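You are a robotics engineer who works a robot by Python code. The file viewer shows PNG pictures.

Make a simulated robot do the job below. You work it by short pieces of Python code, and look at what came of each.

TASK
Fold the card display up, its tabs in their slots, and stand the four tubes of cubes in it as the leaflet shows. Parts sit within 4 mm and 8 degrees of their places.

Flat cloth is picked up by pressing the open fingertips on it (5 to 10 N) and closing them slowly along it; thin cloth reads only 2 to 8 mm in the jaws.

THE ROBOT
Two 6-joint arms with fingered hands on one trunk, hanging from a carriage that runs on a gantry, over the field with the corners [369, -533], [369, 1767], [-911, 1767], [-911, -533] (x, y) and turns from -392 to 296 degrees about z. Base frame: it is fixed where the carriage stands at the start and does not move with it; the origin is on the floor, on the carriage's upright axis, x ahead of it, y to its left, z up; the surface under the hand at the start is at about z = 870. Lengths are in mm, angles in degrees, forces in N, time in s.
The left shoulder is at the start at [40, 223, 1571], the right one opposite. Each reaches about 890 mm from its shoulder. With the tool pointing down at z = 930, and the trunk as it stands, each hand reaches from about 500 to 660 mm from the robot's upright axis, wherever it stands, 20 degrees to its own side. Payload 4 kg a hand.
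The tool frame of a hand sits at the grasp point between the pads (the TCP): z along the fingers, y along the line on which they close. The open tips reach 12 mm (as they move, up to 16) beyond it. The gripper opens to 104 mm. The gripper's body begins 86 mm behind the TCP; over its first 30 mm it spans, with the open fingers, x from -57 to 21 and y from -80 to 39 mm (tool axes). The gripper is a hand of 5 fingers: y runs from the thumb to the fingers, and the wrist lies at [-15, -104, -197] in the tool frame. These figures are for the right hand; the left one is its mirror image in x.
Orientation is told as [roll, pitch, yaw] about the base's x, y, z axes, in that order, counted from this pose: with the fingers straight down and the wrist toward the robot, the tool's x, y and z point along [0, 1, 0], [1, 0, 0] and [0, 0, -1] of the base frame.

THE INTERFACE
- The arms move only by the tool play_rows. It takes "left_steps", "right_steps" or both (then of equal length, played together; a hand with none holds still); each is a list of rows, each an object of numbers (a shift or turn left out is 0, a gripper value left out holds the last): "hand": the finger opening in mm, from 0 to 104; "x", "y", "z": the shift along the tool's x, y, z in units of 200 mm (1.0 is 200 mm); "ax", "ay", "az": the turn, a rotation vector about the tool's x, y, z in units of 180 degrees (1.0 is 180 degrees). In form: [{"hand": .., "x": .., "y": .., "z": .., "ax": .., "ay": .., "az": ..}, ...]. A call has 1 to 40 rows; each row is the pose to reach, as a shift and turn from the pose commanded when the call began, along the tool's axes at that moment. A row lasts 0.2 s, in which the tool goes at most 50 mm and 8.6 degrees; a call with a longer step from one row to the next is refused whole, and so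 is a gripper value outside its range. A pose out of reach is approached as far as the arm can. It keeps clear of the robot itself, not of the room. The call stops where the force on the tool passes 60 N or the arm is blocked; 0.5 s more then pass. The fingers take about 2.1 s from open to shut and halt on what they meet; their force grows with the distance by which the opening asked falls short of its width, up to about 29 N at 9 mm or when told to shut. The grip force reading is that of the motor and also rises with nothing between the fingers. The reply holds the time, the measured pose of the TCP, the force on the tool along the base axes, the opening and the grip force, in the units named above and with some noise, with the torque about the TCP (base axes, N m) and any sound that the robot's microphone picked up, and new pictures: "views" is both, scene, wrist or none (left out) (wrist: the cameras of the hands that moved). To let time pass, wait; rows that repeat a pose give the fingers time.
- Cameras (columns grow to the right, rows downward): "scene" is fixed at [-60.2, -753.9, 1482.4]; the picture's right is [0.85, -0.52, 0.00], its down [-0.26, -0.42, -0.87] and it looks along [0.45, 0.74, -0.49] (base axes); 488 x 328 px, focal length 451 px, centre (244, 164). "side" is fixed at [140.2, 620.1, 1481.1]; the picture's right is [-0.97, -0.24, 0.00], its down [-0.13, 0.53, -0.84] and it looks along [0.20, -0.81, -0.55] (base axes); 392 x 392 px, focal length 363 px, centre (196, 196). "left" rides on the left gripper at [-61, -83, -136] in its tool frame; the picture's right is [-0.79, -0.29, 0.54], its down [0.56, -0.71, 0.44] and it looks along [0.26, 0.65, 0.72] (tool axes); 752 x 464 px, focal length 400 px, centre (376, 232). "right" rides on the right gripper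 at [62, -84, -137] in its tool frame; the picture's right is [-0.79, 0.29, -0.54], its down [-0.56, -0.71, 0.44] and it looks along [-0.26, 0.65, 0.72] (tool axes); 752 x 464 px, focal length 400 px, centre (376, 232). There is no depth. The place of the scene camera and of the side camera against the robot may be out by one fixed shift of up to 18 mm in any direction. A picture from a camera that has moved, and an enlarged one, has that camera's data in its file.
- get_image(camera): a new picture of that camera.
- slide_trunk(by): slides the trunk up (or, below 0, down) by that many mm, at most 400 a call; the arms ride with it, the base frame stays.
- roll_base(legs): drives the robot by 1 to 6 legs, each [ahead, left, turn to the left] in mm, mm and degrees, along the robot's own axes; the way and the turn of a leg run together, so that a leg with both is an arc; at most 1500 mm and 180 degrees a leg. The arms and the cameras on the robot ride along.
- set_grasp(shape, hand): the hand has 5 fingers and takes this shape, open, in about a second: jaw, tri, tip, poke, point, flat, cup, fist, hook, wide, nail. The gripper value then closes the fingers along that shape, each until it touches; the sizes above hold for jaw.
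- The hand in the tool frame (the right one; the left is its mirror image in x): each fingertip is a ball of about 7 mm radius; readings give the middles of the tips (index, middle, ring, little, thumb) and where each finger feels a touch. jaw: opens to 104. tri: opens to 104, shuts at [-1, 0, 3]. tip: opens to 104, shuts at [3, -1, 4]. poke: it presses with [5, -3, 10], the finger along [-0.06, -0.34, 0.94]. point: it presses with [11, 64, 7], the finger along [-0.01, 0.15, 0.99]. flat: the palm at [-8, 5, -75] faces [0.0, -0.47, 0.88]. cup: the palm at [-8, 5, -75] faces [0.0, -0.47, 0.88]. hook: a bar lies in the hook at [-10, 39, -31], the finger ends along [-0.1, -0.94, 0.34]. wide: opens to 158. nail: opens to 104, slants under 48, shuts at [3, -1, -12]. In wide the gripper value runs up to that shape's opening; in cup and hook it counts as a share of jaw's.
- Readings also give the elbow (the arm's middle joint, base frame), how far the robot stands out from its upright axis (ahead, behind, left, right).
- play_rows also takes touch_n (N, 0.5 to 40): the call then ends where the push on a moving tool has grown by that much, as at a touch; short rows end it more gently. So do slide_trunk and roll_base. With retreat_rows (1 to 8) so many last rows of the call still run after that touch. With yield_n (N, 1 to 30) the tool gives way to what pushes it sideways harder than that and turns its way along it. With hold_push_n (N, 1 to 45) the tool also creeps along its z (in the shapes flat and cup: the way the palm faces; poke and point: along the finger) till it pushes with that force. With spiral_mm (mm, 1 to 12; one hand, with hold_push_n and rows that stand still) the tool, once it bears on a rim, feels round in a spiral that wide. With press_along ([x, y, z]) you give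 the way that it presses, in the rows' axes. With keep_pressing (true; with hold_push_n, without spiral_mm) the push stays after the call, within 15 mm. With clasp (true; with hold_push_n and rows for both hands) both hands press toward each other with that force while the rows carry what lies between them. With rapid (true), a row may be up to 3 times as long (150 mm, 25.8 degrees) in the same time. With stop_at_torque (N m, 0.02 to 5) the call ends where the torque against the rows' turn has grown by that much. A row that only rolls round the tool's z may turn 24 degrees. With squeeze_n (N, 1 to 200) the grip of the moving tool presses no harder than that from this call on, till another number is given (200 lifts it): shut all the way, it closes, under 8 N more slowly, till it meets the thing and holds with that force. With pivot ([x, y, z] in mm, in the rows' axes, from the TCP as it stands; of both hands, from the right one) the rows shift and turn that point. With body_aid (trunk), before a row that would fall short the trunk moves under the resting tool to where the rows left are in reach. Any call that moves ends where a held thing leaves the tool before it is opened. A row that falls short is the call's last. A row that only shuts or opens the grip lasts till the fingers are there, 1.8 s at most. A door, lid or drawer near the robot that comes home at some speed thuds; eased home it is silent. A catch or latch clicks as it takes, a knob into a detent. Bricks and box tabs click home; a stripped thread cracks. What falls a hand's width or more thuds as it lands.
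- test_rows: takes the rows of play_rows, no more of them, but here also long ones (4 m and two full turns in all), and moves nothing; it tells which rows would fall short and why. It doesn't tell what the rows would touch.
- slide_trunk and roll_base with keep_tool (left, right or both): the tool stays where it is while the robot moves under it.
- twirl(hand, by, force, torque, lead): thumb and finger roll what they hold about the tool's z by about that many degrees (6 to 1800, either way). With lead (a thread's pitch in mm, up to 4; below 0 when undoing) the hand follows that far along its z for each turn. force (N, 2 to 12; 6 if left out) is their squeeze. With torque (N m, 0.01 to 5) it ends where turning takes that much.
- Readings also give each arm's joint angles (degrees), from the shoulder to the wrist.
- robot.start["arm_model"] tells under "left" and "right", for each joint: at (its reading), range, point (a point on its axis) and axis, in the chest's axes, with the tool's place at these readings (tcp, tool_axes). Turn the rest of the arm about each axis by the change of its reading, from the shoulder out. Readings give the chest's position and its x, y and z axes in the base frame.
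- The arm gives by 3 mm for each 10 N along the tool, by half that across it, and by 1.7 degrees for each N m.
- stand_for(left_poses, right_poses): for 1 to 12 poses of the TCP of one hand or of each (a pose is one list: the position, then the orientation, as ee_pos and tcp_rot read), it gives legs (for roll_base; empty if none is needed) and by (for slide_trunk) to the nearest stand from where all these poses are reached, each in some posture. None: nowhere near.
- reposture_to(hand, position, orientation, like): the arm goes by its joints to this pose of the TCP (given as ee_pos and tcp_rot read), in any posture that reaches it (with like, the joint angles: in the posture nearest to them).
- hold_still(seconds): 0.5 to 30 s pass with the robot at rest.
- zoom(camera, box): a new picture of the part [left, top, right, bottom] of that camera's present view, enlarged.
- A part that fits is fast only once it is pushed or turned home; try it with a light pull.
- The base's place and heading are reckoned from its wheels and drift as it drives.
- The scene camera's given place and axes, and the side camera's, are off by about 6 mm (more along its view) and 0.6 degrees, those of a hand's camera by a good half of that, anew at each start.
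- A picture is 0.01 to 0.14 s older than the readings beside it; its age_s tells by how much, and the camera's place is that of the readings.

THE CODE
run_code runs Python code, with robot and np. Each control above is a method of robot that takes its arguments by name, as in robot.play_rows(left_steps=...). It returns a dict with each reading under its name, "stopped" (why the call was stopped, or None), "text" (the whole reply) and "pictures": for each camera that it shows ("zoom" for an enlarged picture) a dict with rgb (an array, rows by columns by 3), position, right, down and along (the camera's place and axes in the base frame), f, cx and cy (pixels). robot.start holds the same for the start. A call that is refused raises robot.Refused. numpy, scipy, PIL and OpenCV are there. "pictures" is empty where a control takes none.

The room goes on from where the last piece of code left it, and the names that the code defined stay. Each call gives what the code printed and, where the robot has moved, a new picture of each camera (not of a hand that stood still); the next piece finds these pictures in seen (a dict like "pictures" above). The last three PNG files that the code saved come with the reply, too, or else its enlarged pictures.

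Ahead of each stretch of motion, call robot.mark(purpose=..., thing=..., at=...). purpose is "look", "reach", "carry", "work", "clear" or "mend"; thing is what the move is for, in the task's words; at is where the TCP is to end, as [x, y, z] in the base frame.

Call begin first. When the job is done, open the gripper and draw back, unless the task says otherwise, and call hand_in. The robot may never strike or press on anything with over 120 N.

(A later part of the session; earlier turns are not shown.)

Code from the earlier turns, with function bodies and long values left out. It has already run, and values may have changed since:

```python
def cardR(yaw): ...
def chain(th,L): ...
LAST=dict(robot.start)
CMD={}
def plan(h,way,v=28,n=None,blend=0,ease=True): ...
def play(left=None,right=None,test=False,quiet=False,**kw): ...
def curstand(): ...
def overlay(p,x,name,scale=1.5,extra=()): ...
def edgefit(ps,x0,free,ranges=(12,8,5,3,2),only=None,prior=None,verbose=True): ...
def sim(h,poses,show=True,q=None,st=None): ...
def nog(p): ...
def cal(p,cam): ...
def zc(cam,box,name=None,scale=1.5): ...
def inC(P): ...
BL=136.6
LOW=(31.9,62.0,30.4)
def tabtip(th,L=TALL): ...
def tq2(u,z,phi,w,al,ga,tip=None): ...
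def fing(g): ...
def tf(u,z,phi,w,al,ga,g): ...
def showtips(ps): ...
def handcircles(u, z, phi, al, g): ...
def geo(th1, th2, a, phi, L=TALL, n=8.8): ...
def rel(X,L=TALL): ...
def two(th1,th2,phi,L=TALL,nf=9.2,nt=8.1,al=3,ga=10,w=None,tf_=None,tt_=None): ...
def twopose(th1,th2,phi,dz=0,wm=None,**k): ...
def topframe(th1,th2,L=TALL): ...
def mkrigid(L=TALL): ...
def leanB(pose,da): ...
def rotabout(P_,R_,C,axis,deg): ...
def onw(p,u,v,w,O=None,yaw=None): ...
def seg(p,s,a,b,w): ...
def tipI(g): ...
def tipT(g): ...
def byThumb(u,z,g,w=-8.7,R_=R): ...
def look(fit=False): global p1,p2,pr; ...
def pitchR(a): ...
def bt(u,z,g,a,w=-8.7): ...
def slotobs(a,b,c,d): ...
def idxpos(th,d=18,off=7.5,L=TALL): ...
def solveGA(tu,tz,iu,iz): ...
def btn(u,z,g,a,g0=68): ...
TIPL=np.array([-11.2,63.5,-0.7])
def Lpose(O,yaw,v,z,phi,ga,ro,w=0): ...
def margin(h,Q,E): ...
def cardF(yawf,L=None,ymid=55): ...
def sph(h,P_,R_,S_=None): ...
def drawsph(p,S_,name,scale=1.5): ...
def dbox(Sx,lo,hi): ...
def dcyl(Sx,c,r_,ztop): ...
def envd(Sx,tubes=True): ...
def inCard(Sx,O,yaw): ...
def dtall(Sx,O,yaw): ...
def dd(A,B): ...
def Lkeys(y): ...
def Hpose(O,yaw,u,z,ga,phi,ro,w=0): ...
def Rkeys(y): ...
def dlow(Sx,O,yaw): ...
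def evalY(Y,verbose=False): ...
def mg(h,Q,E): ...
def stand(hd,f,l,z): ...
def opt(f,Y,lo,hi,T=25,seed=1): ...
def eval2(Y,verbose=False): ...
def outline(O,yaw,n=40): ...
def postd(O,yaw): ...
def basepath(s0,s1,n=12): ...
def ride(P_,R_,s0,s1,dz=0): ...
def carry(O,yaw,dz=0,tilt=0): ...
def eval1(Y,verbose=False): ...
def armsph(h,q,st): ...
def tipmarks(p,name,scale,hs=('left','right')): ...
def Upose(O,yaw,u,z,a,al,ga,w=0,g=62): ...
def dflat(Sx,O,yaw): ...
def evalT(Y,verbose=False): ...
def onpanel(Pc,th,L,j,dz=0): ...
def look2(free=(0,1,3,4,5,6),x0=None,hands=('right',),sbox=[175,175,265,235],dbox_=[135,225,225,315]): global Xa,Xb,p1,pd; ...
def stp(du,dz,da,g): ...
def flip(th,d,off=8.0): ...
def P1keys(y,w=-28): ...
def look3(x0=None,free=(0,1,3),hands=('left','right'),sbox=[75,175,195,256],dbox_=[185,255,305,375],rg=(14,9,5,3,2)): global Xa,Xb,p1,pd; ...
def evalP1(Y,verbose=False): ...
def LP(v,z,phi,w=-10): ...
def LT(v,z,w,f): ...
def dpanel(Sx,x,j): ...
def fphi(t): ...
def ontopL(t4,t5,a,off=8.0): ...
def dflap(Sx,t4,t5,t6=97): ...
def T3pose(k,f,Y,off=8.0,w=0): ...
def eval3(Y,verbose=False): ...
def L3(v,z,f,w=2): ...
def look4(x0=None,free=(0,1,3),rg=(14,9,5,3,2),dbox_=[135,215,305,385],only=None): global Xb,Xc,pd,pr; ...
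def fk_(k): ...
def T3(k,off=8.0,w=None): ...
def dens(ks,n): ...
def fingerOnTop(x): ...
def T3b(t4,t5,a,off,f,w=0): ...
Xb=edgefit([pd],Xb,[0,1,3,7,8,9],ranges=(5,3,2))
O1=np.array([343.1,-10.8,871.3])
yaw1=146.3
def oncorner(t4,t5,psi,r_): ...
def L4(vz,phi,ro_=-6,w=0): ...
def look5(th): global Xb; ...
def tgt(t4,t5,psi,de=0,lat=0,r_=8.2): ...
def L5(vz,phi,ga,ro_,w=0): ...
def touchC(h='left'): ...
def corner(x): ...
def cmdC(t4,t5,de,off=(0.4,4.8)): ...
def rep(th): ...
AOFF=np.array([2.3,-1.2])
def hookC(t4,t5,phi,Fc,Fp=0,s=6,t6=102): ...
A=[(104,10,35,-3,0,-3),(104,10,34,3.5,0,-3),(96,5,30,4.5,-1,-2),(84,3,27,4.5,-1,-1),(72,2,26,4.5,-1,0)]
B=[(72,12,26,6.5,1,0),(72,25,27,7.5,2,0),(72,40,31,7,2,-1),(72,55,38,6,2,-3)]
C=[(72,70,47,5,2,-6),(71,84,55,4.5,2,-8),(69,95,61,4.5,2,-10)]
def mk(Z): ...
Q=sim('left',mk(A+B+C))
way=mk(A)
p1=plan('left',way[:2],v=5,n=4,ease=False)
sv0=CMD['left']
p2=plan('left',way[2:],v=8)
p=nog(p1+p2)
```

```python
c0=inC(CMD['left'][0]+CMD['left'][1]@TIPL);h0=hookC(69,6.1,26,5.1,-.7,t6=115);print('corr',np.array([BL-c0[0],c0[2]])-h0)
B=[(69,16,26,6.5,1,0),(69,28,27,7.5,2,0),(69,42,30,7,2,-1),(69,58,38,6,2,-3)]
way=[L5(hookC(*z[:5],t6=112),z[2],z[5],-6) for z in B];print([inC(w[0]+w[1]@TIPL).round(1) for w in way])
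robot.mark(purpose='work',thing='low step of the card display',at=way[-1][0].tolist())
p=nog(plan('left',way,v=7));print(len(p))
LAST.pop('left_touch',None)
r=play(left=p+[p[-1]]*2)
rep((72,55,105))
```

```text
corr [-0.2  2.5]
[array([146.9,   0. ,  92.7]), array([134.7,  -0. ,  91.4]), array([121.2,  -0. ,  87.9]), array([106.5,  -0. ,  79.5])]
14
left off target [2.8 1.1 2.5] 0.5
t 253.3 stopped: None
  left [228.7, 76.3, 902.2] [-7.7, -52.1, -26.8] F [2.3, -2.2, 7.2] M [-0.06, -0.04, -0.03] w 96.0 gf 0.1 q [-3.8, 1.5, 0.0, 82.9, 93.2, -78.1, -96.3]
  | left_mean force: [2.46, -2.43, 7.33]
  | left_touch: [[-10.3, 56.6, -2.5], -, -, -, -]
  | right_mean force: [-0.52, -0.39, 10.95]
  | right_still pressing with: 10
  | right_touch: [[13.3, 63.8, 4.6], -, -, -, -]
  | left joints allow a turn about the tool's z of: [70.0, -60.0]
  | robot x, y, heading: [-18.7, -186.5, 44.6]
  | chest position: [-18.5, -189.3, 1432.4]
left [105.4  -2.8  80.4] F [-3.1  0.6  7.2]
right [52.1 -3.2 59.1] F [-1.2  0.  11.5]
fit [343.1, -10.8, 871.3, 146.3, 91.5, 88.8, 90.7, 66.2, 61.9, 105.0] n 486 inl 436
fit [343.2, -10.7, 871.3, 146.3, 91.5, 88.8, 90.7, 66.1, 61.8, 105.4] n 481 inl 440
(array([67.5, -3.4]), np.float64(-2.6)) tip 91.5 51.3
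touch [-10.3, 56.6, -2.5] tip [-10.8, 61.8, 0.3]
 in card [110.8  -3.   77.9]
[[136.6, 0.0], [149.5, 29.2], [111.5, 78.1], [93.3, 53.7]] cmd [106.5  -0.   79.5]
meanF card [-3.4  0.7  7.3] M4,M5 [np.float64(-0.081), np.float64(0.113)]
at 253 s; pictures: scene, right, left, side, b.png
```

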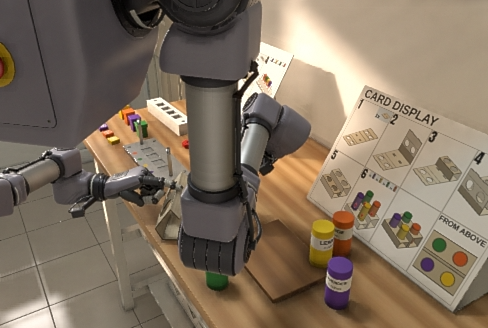

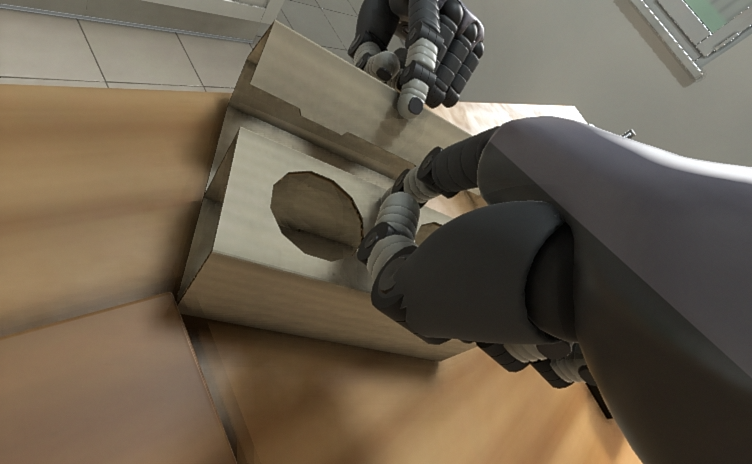

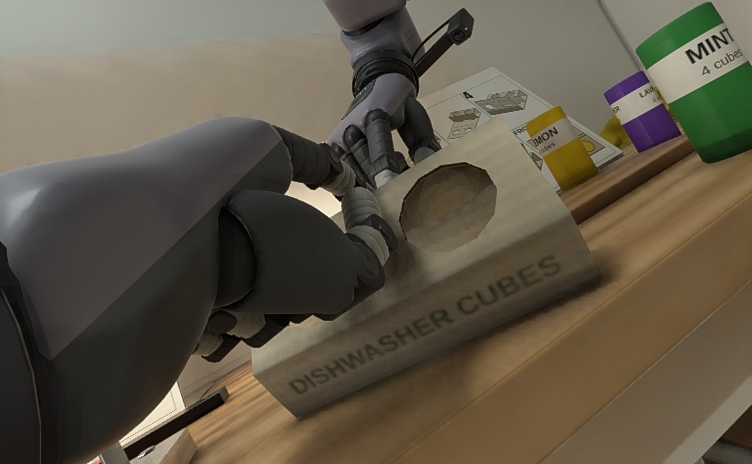

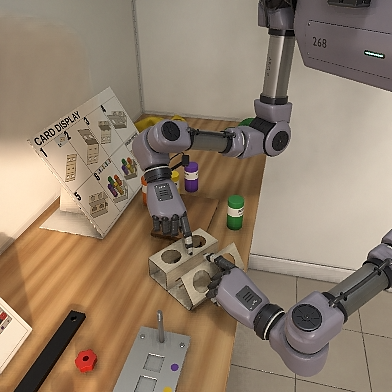

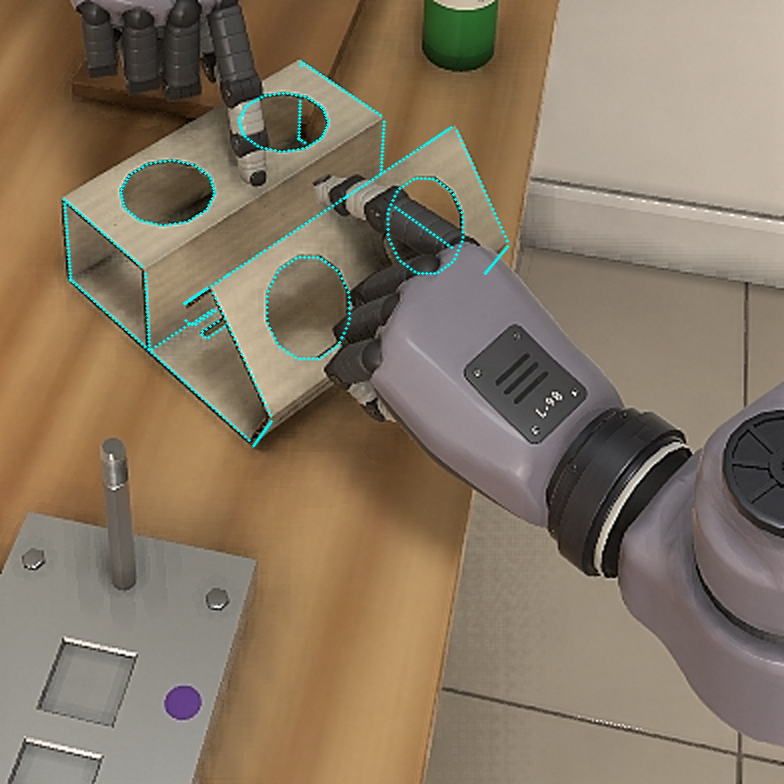

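```python
c0=inC(CMD['left'][0]+CMD['left'][1]@TIPL);h0=hookC(66.1,61.8,38,7.8,1.8,t6=105);print('corr',np.array([BL-c0[0],c0[2]])-h0)
C=[(64,74,44,5,1.8,-5),(61,88,52,5,1.8,-7),(57,103,60,5,1.8,-10)]
way=[L5(hookC(*z[:5],t6=105)+[.5,1.5],z[2],z[5],-6) for z in C];print([inC(w[0]+w[1]@TIPL).round(1) for w in way]);Q=sim('left',way)
for z in C:
    pa=L5(hookC(z[0],z[1],z[2],3,0)+AOFF,z[2],z[5],-6);S=sph('left',pa[0],pa[1]);d=dflap(S[3:],z[0],z[1],105);tt=tabtip((z[0],z[1],105),LOW);print(d.min().round(1),d.argmin()+3,dtall(S,O1,yaw1).min().round(1),BL-tt[0],tt[1])
robot.mark(purpose='work',thing='low step of the card display',at=way[-1][0].tolist())
p=nog(plan('left',way,v=13));print(len(p))
LAST.pop('left_touch',None)
r=play(left=p+[p[-1]]*4)
rep((58,102,105))
```

```text
corr [1.8 2.3]
[array([99.7,  0. , 72.1]), array([94.5,  0. , 61. ]), array([91.6, -0. , 48.5])]
[[ -4   0  87  84 -79 -91   0   9]
 [ -4  -3  91  72 -81 -87   0  12]
 [ -2  -6  93  60 -85 -84   0  12]]
9.1 20 27.6 89.34577771167227 40.39800976330116
6.5 20 19.3 89.71476655803943 27.72658865783024
3.8 20 16.1 92.80204092048126 14.685937087386193
11
left off target [ 3.3 -1.8  0.1] 0.6
t 256.5 stopped: None
  left [233.2, 79.7, 887.1] [-3.7, -30.4, -36.7] F [3.2, -1.8, 3.6] M [-0.05, 0.02, 0.03] w 96.0 gf 0.0 q [-1.9, -6.6, 0.0, 92.0, 60.7, -85.3, -84.4]
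  | left_mean force: [3.5, -1.99, 3.56]
  | left_touch: [[-11.3, 57.1, -4.0], -, -, -, -]
  | right_mean force: [-0.51, 0.37, 10.37]
  | right_still pressing with: 10
  | right_touch: [[13.5, 65.1, 5.4], -, -, -, -]
  | left joints allow a turn about the tool's z of: [50.0, -30.0]
  | robot x, y, heading: [-18.7, -186.5, 44.6]
  | chest position: [-18.5, -189.4, 1432.4]
left [89.2 -0.8 47.4] F [-3.7 -0.3  3.6]
right [52.6 -3.4 60. ] F [0.4 0.1 9.9]
fit [343.1, -10.8, 871.3, 146.3, 91.5, 88.8, 90.7, 56.6, 102.4, 105.0] n 396 inl 354
fit [343.0, -10.5, 871.3, 146.3, 91.5, 88.8, 90.7, 56.5, 101.7, 97.2] n 393 inl 346
(array([68.3, -4.9]), np.float64(-0.4)) tip 88.2 17.3
touch [-11.3, 57.1, -4.0] tip [-10.8, 61.8, 0.3]
 in card [95.4 -0.9 48.8]
[[136.6, 0.0], [154.2, 26.6], [96.6, 49.6], [89.0, 20.2]] cmd [91.6 -0.  48.5]
meanF card [-4.  -0.3  3.6] M4,M5 [np.float64(-0.057), np.float64(0.113)]
at 257 s; pictures: scene, left, side, b.png
```

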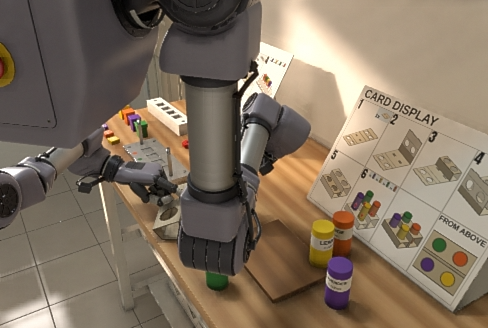

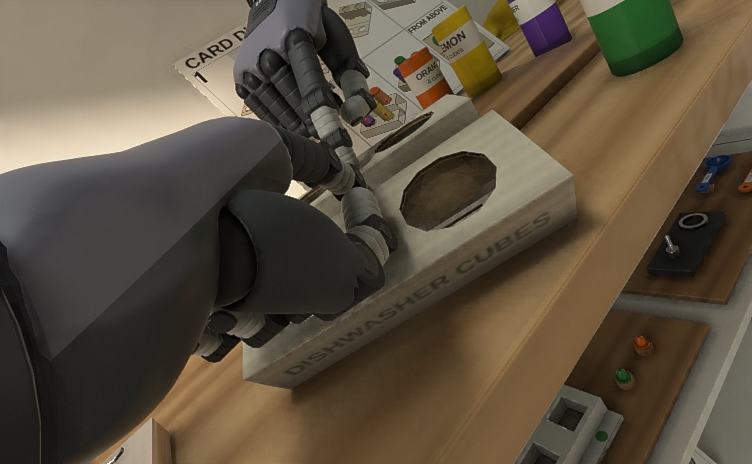

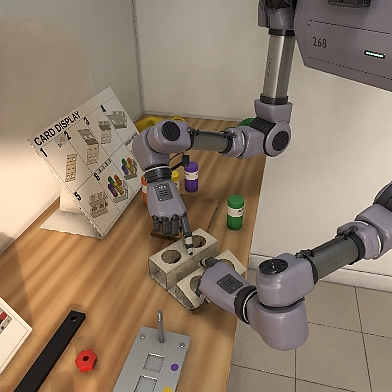

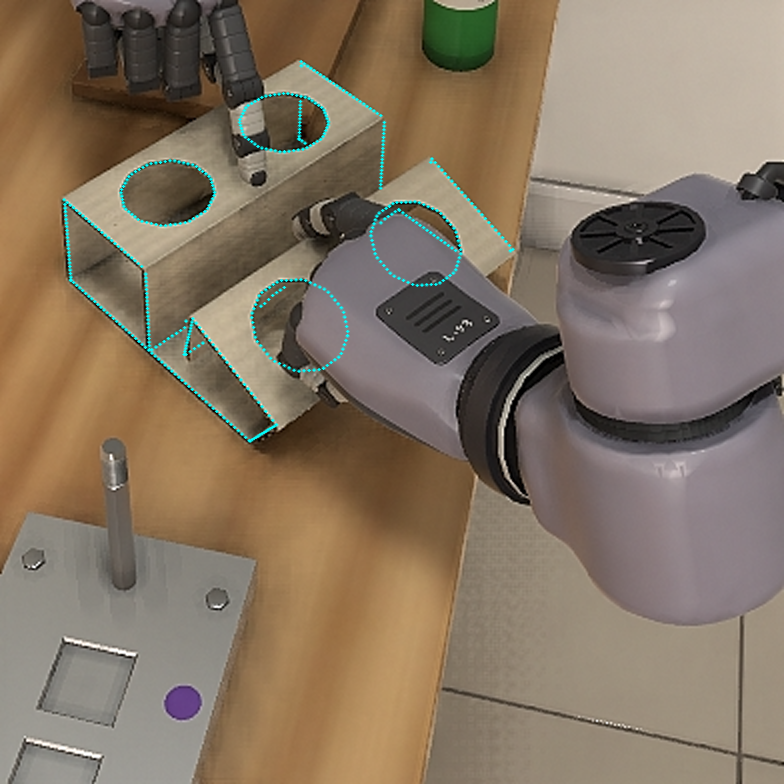

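```python
way=[L5((BL-90.5,62),58,-10,-6),L5((BL-95,75),55,-10,-6)];sim('left',way)
robot.mark(purpose='clear',thing='low step of the card display',at=way[-1][0].tolist())
p=nog(plan('left',way,v=6,blend=4));print(len(p))
LAST.pop('left_touch',None)
r=play(left=p+[p[-1]]*2)
rep((62,84,100))
pr=cal(robot.get_image(camera='right')['pictures']['right'],'right');overlay(pr,Xb,'r.png',1.4)
```

```text
[[ -3  -6  94  63 -86 -83   0   2]
 [ -3  -4  95  68 -86 -83   0   5]]
7
left off target [2.3 0.  0.1] 0.1
t 258.4 stopped: None
  left [231.7, 81.3, 908.9] [-4.2, -34.7, -36.3] F [0.3, 0.3, 0.0] M [-0.01, 0.0, 0.0] w 0.0 gf 0.1 q [-2.6, -4.5, 0.0, 94.4, 67.2, -85.8, -83.0]
  | left_mean force: [-0.21, 0.48, -0.15]
  | left_touch: [-, -, -, -, [-13.5, 37.6, -20.1]]
  | right_mean force: [0.15, 0.2, 10.31]
  | right_still pressing with: 10
  | right_touch: [[13.3, 65.9, 5.1], -, -, -, -]
  | left joints allow a turn about the tool's z of: [50.0, -40.0]
  | robot x, y, heading: [-18.7, -186.5, 44.6]
  | chest position: [-19.0, -189.1, 1432.4]
left [93.8 -1.7 73.2] F [-0.1 -0.4  0. ]
right [53.1 -3.6 59.9] F [-0.7  0.1 10.7]
fit [343.1, -10.8, 871.3, 146.3, 91.5, 88.8, 90.7, 62.3, 83.8, 100.0] n 331 inl 284
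fit [343.1, -10.5, 871.3, 146.3, 91.5, 88.8, 90.7, 64.4, 71.8, 110.9] n 334 inl 286
(array([71.7, -7.2]), np.float64(-1.5)) tip 92.6 40.9
touch None tip [-10.8, 61.8, 0.3]
[[136.6, 0.0], [150.4, 28.8], [105.6, 71.7], [93.8, 43.7]] cmd [95.  0. 75.]
meanF card [ 0.4 -0.3 -0.1] M4,M5 [np.float64(0.027), np.float64(0.012)]
at 259 s; pictures: scene, right, left, side, b.png, r.png
```

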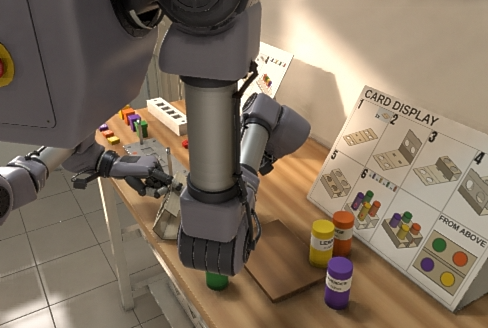

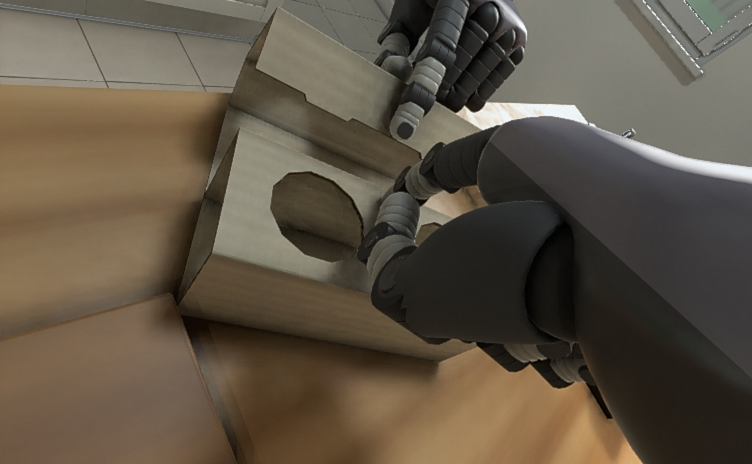

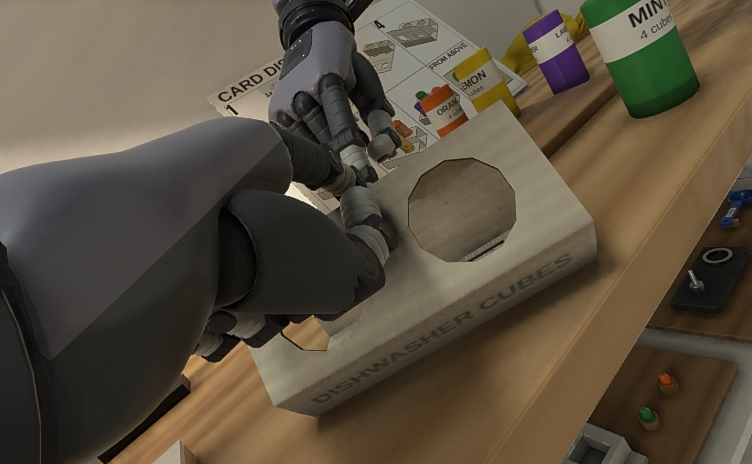

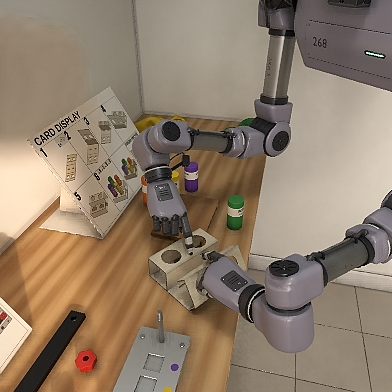

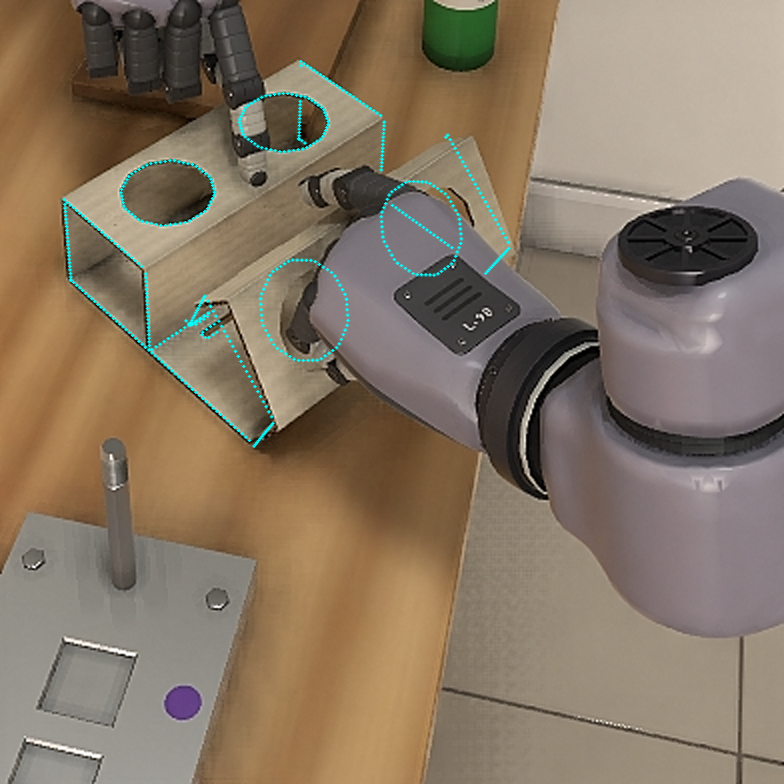

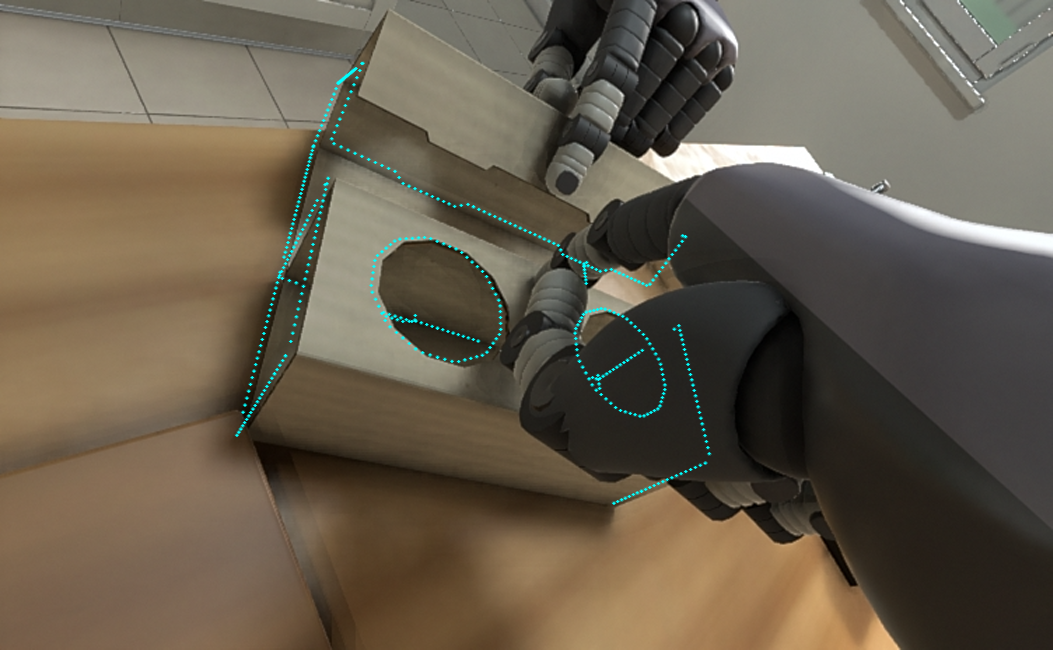

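```python
look5((64,60,97));print(corner(Xb).tolist())
pr=cal(robot.get_image(camera='right')['pictures']['right'],'right');Xr=edgefit([pr],Xb,[0,1,2,3,9],ranges=(10,6,3,2));overlay(pr,Xr,'r.png',1.4)
```

```text
left [93.8 -1.7 73.2] F [-0.1 -0.4  0. ]
right [53.1 -3.6 59.9] F [-0.7  0.1 10.7]
fit [343.1, -10.8, 871.3, 146.3, 91.5, 88.8, 90.7, 52.1, 70.9, 97.0] n 447 inl 391
fit [343.1, -10.6, 871.3, 146.2, 91.5, 88.8, 90.7, 55.2, 65.4, 101.4] n 446 inl 410
(array([ 71.6, -28.7]), np.float64(-1.4)) tip 98.4 57.2
[[136.6, 0.0], [154.8, 26.2], [123.2, 79.6], [100.6, 59.2]]
fit [345.5, -9.9, 873.0, 146.2, 91.5, 88.8, 90.7, 55.2, 65.4, 98.1] n 267 inl 237
at 259 s; pictures: b.png, r.png
```

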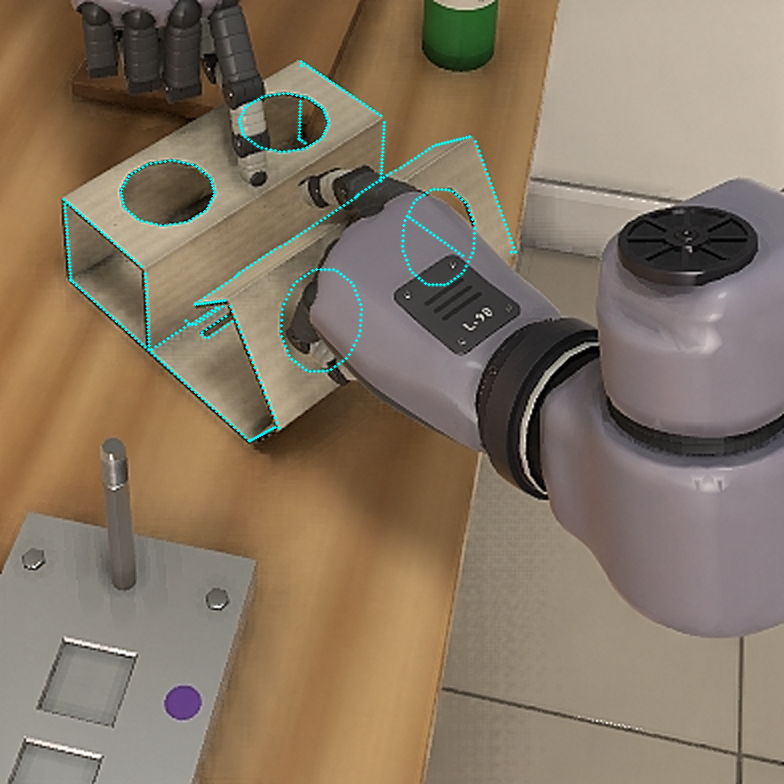

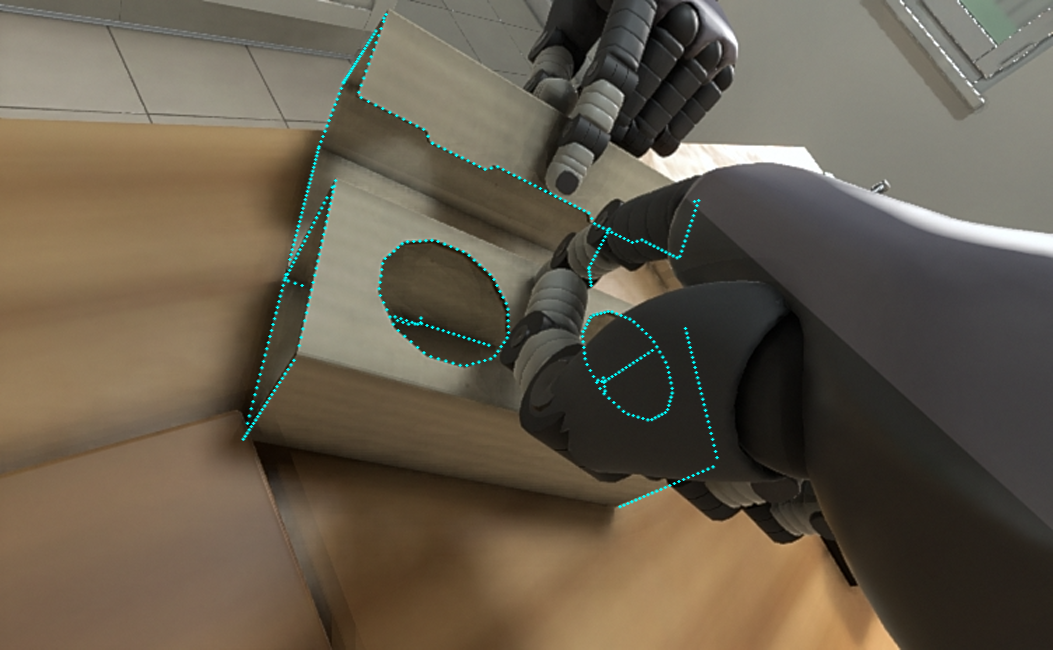

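```python
def front(t4,s=28,gap=0):
    e=np.array([-np.cos(np.radians(t4)),np.sin(np.radians(t4))]);n=np.array([-e[1],e[0]])
    return s*e+(1.5+gap)*n-np.array([5.4,-3.2])
pts=[(BL-104,88),(BL-126,96),(BL-150,82),(BL-167,50),(BL-169,32)]
way=[L5(np.array(q)-AOFF,55,-8,-6) for q in pts]+[L5(front(t)-AOFF+[0,dz],56,-8,-6) for t,dz in ((58,2),(72,1),(86,0),(99,0))]
p=nog(plan('left',way,v=16,blend=6));print(len(p))
Q=sim('left',p,show=False);print(Q.min(0).round(),Q.max(0).round())
for k,(x,q) in enumerate(zip(p,Q)):
    P_=x[0]+cardR(yaw1)@[-2.3,-1.5,-1.2];S=sph('left',P_,x[1]);d=dflap(S,55,62,100);A_=np.r_[S,armsph('left',q[:6],curstand())]
    print(k,inC(P_+x[1]@TIPL).round(1),'flap',d.min().round(1),d.argmin(),{k:round(float(v.min())) for k,v in envd(A_).items() if v.min()<40})
```

```text
12
[ -7.  -4.  89.  68. -86. -90.   0.   0.] [ -3.   8. 102.  80. -81. -78.   0.   3.]
0 [95.  -1.5 76.6] flap -1.2 19 {}
1 [101.   -1.5  84.2] flap 7.6 19 {}
2 [114.5  -1.5  91.8] flap 6.8 0 {}
3 [129.3  -1.5  93.8] flap 4.8 0 {}
4 [143.3  -1.5  85.9] flap 8.8 0 {}
5 [153.9  -1.5  74.7] flap 13.1 0 {}
6 [161.4  -1.5  60.5] flap 13.4 0 {}
7 [167.4  -1.5  45.7] flap 12.0 0 {'table': 31}
8 [165.9  -1.5  31.7] flap 4.3 0 {'table': 18}
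9 [151.3  -1.5  30.1] flap -7.0 0 {'table': 14}
10 [142.2  -1.5  31.1] flap -1.1 1 {'table': 15}
11 [139.1  -1.5  31.1] flap -3.8 1 {'table': 15}
at 259 s; pictures: none, as the robot has not moved
```

```python
def chainplan(h,segs):
    sv0=CMD[h];out=[]
    for way,kw in segs:
        out+=plan(h,way,**kw);CMD[h]=(way[-1][0],way[-1][1])
    CMD[h]=sv0;return out
robot.mark(purpose='work',thing='low step of the card display',at=way[-1][0].tolist())
p=nog(chainplan('left',[(way[:5],dict(v=17,blend=6)),(way[5:],dict(v=5.5,blend=3))]));print(len(p))
LAST.pop('left_touch',None)
r=play(left=p+[p[-1]]*2)
rep((96,62,100))
```

```text
18
left off target [ 9.1 -3.   8.8] 1.8
t 263.0 stopped: None
  left [198.0, 103.2, 875.8] [-4.1, -35.6, -34.6] F [8.3, -9.9, 19.9] M [-0.38, -0.33, -0.02] w 0.0 gf 0.1 q [-3.2, 2.5, 0.0, 88.6, 75.6, -81.8, -88.8]
  | left_mean force: [8.54, -9.43, 20.33]
  | left_touch: [[-12.6, 70.1, -7.2], -, -, -, -]
  | right_mean force: [-1.63, 0.84, 9.63]
  | right_still pressing with: 10
  | right_touch: [[13.1, 65.0, 3.8], -, -, -, -]
  | left joints allow a turn about the tool's z of: [60.0, -60.0]
  | robot x, y, heading: [-18.7, -186.5, 44.6]
  | chest position: [-18.4, -190.8, 1434.2]
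left [127.8  -1.3  51.9] F [-12.4   3.6  19.9]
right [53.5 -1.6 60.8] F [ 1.8  0.9 10.4]
fit [343.1, -10.8, 871.3, 146.3, 91.5, 88.8, 90.7, 74.9, 81.4, 100.0] n 367 inl 321
fit [343.0, -10.5, 871.3, 146.3, 91.5, 88.8, 90.7, 77.0, 81.3, 99.0] n 369 inl 320
(array([22.8, 13.4]), np.float64(-1.0)) tip 78.8 21.4
touch [-12.6, 70.1, -7.2] tip [-12.5, 73.4, -4.9]
 in card [131.9  -1.5  51.9]
[[136.6, 0.0], [143.8, 31.1], [86.2, 54.0], [79.5, 24.4]] cmd [133.4  -2.4  42.7]
meanF card [-12.3   3.1  20.3] M4,M5 [np.float64(0.358), np.float64(0.888)]
at 263 s; pictures: scene, right, left, side, b.png
```

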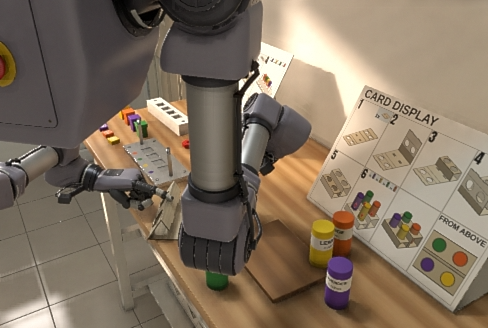

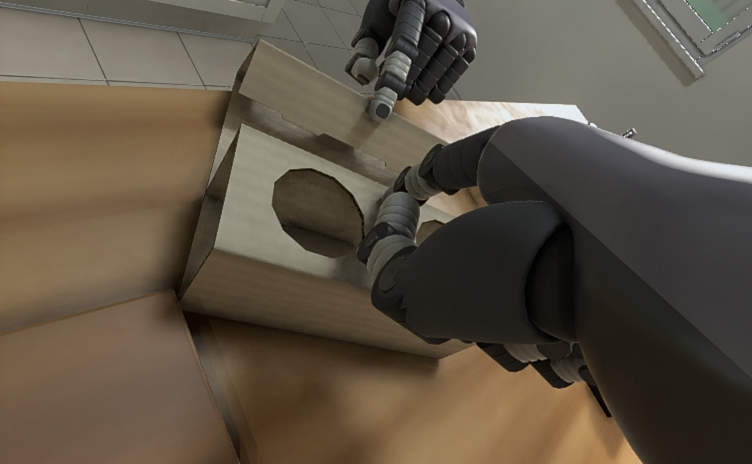

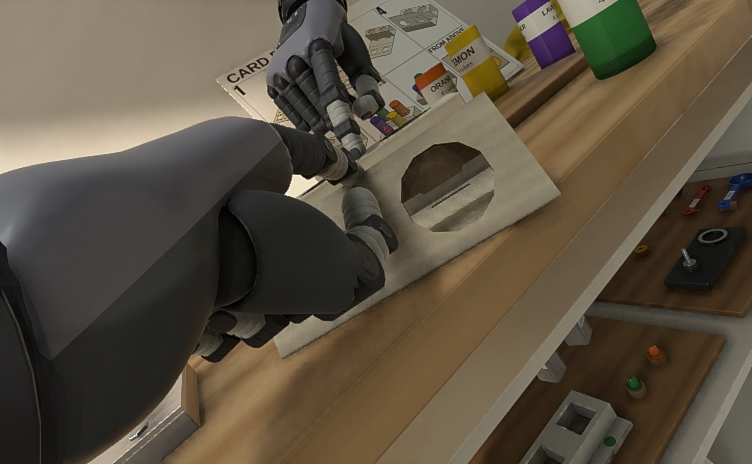

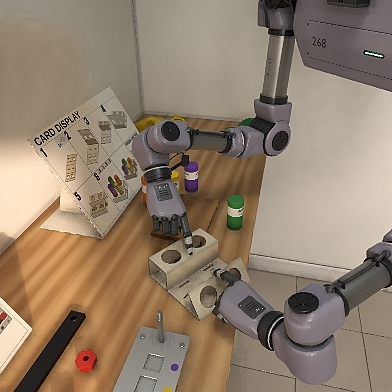

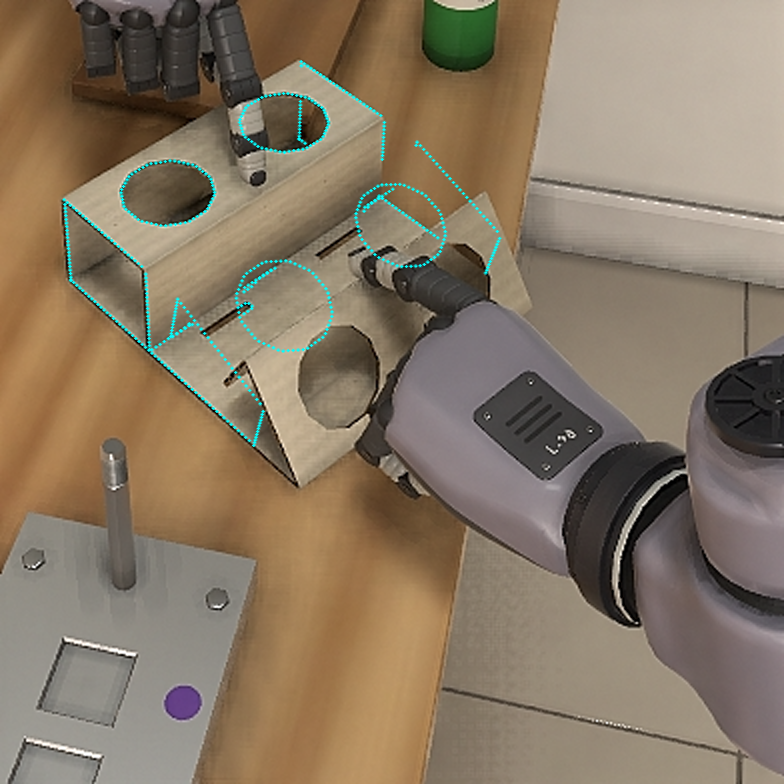

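```python
look5((2,125,100));print(corner(Xb).tolist())
pr=cal(robot.get_image(camera='right')['pictures']['right'],'right');Xr=edgefit([pr],Xb+np.r_[2.4,.8,1.6,np.zeros(7)],[0,1,2,3,9],ranges=(10,6,3,2));overlay(pr,Xr,'r.png',1.4)
```

```text
left [127.8  -1.3  51.9] F [-12.4   3.6  19.9]
right [53.5 -1.6 60.8] F [ 1.8  0.9 10.4]
fit [343.1, -10.8, 871.3, 146.3, 91.5, 88.8, 90.7, -1.0, 125.0, 100.0] n 540 inl 509
fit [343.0, -10.6, 871.3, 146.2, 91.5, 88.8, 90.7, 0.1, 123.5, 111.5] n 576 inl 525
(array([65.8, -5.3]), np.float64(-0.9)) tip 115.0 24.3
[[136.6, 0.0], [168.5, 0.1], [134.2, 51.7], [116.8, 26.7]]
fit [346.8, -10.1, 872.3, 146.2, 91.5, 88.8, 90.7, 0.1, 123.5, 117.9] n 272 inl 245
at 263 s; pictures: b.png, r.png
```

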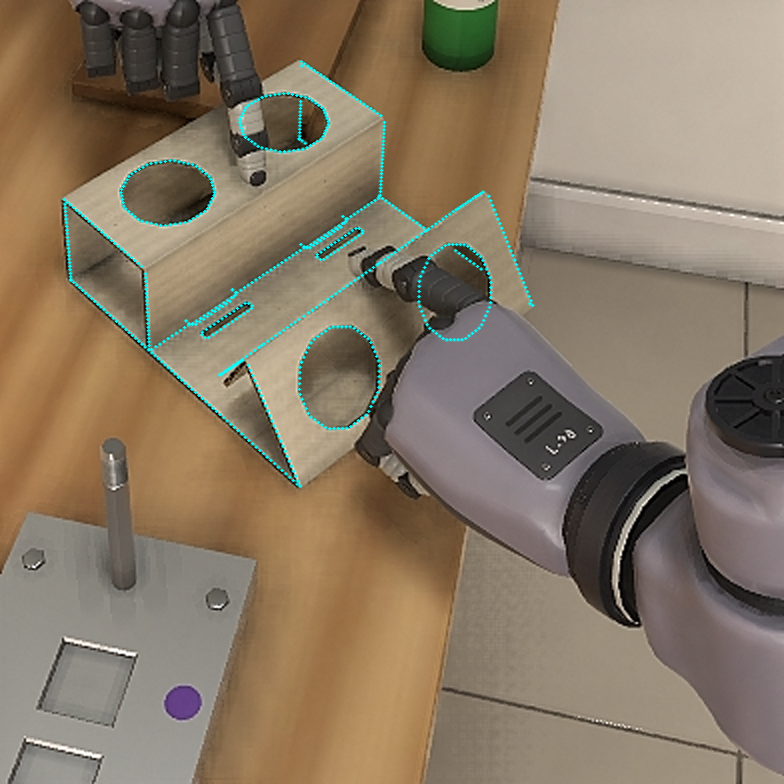

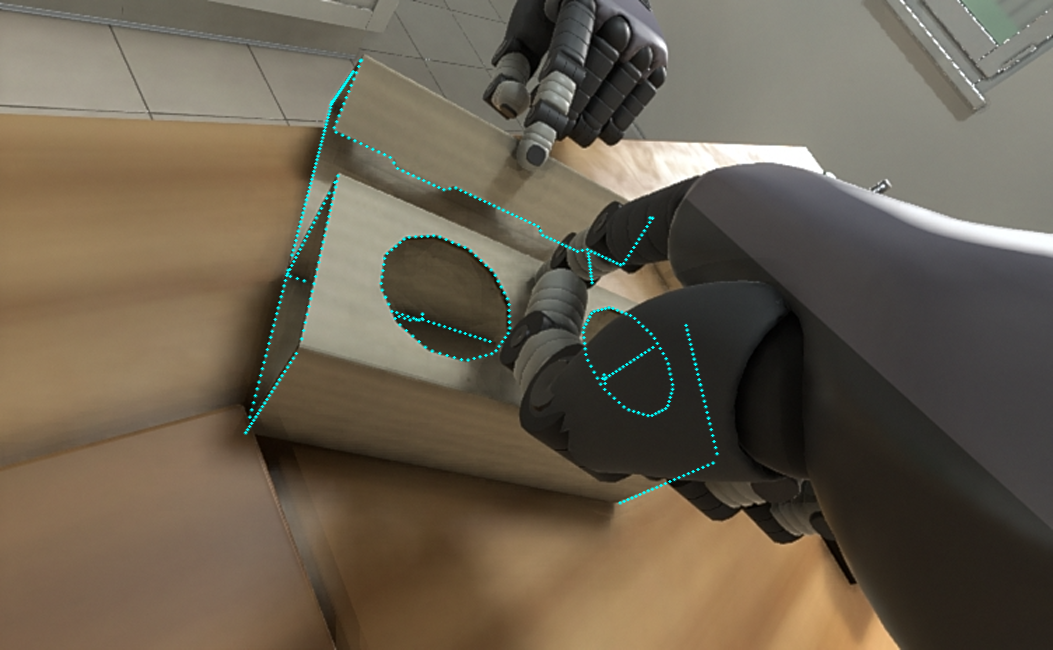

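```python
way=[L5((BL-131,62),55,-8,-6),L5((BL-131,85),53,-8,-6),L5((BL-136,110),50,-8,-6)];sim('left',way)
robot.mark(purpose='mend',thing='low step of the card display',at=way[-1][0].tolist())
p=nog(plan('left',way,v=8,blend=6));print(len(p))
LAST.pop('left_touch',None)
r=play(left=p+[p[-1]]*2)
print(LAST['left_fingertips'][0])
pd=zc('side',[135,215,305,385],'b.png',2)
```

```text
[[ -5   2  94  74 -83 -84   0   6]
 [ -6   3  98  76 -83 -82   0   3]
 [ -6   5 101  81 -83 -80   0   5]]
11
left off target [-7.9  1.4 -9.1] 2.0
t 266.2 stopped: None
  left [188.6, 101.9, 930.3] [-5.2, -37.7, -33.7] F [-0.8, 0.4, 1.2] M [-0.03, 0.01, 0.02] w 96.0 gf 0.1 q [-6.7, 4.3, 0.0, 100.6, 78.6, -83.2, -79.8]
  | left_mean force: [0.13, 0.13, 0.25]
  | right_mean force: [0.22, 0.1, 10.74]
  | right_still pressing with: 10
  | right_touch: [[12.3, 64.3, 5.5], -, -, -, -]
  | left joints allow a turn about the tool's z of: [50.0, -60.0]
  | robot x, y, heading: [-18.7, -186.5, 44.6]
  | chest position: [-18.7, -188.1, 1433.5]
[-10.6, 63.5, -0.1]
at 266 s; pictures: scene, left, side, b.png
```

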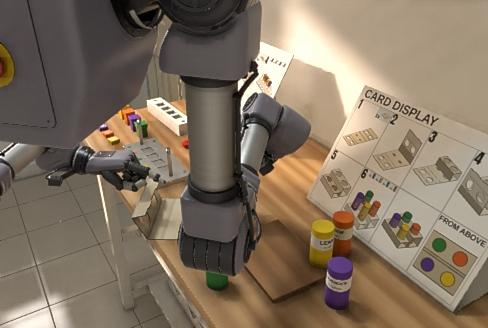

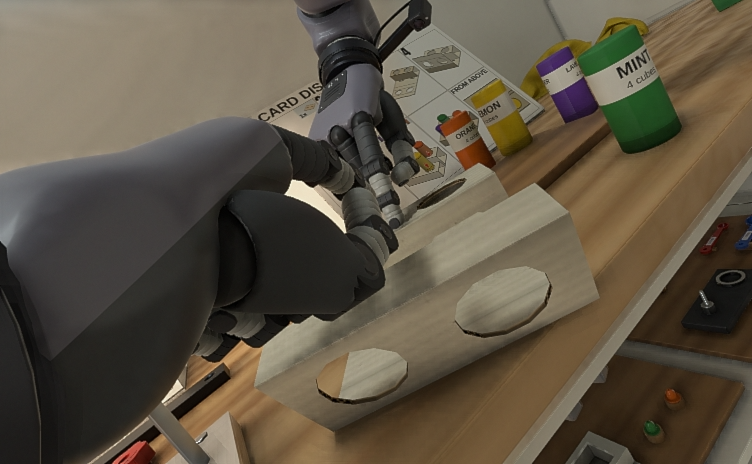

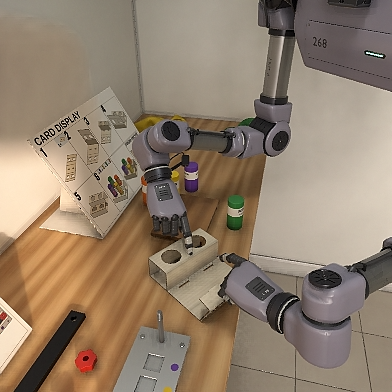

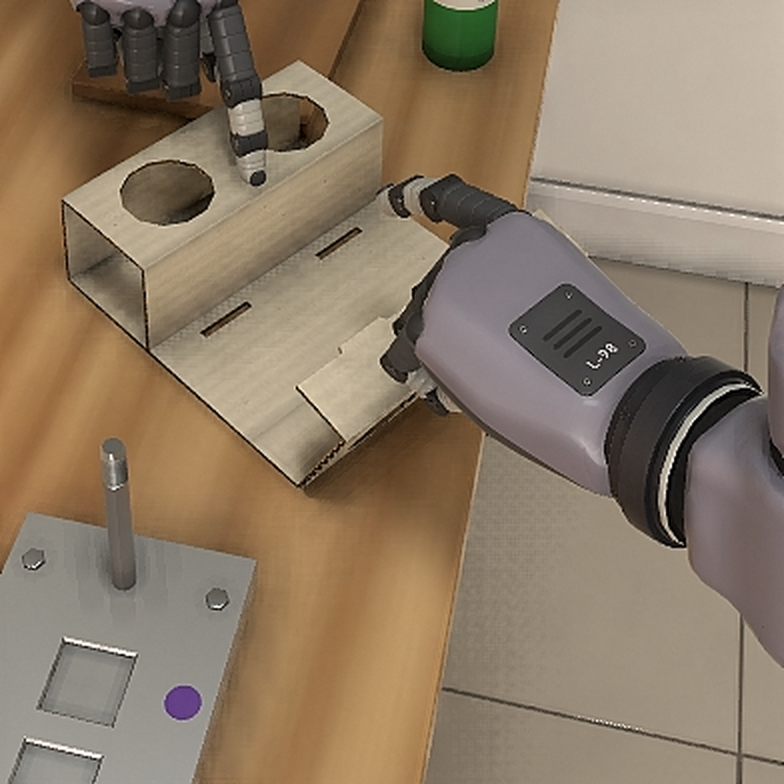

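```python
look5((1,62,100));print(corner(Xb).tolist())
pl=cal(robot.get_image(camera='left')['pictures']['left'],'left');Xl=edgefit([pl],Xb,[0,1,2,3,8,9],ranges=(14,10,6,3,2));overlay(pl,Xl,'l.png',1.4)
ps_=zc('scene',[110,160,200,250]);Xs=edgefit([ps_],Xb,[7,8,9],ranges=(20,12,6,3));overlay(ps_,Xs,'s.png',1.5)
```

```text
left [141.5   2.5  98.7] F [0.9 0.1 1.2]
right [53.3 -1.6 59.6] F [-0.  -0.5 11.3]
fit [343.1, -10.8, 871.3, 146.3, 91.5, 88.8, 90.7, -2.5, 66.6, 100.0] n 566 inl 497
fit [342.9, -10.7, 871.3, 146.0, 91.5, 88.8, 90.7, 3.6, 58.8, 104.6] n 568 inl 486
(array([ 73.1, -68.9]), np.float64(3.3)) tip 164.6 64.5
[[136.6, 0.0], [168.4, 2.0], [197.2, 56.9], [167.6, 63.8]]
fit [343.5, -10.6, 871.2, 146.1, 91.5, 88.8, 90.7, 3.6, 61.1, 103.2] n 278 inl 244
fit [342.9, -10.7, 871.3, 146.0, 91.5, 88.8, 90.7, -0.5, 62.9, 103.7] n 227 inl 159
at 266 s; pictures: b.png, l.png, s.png
```

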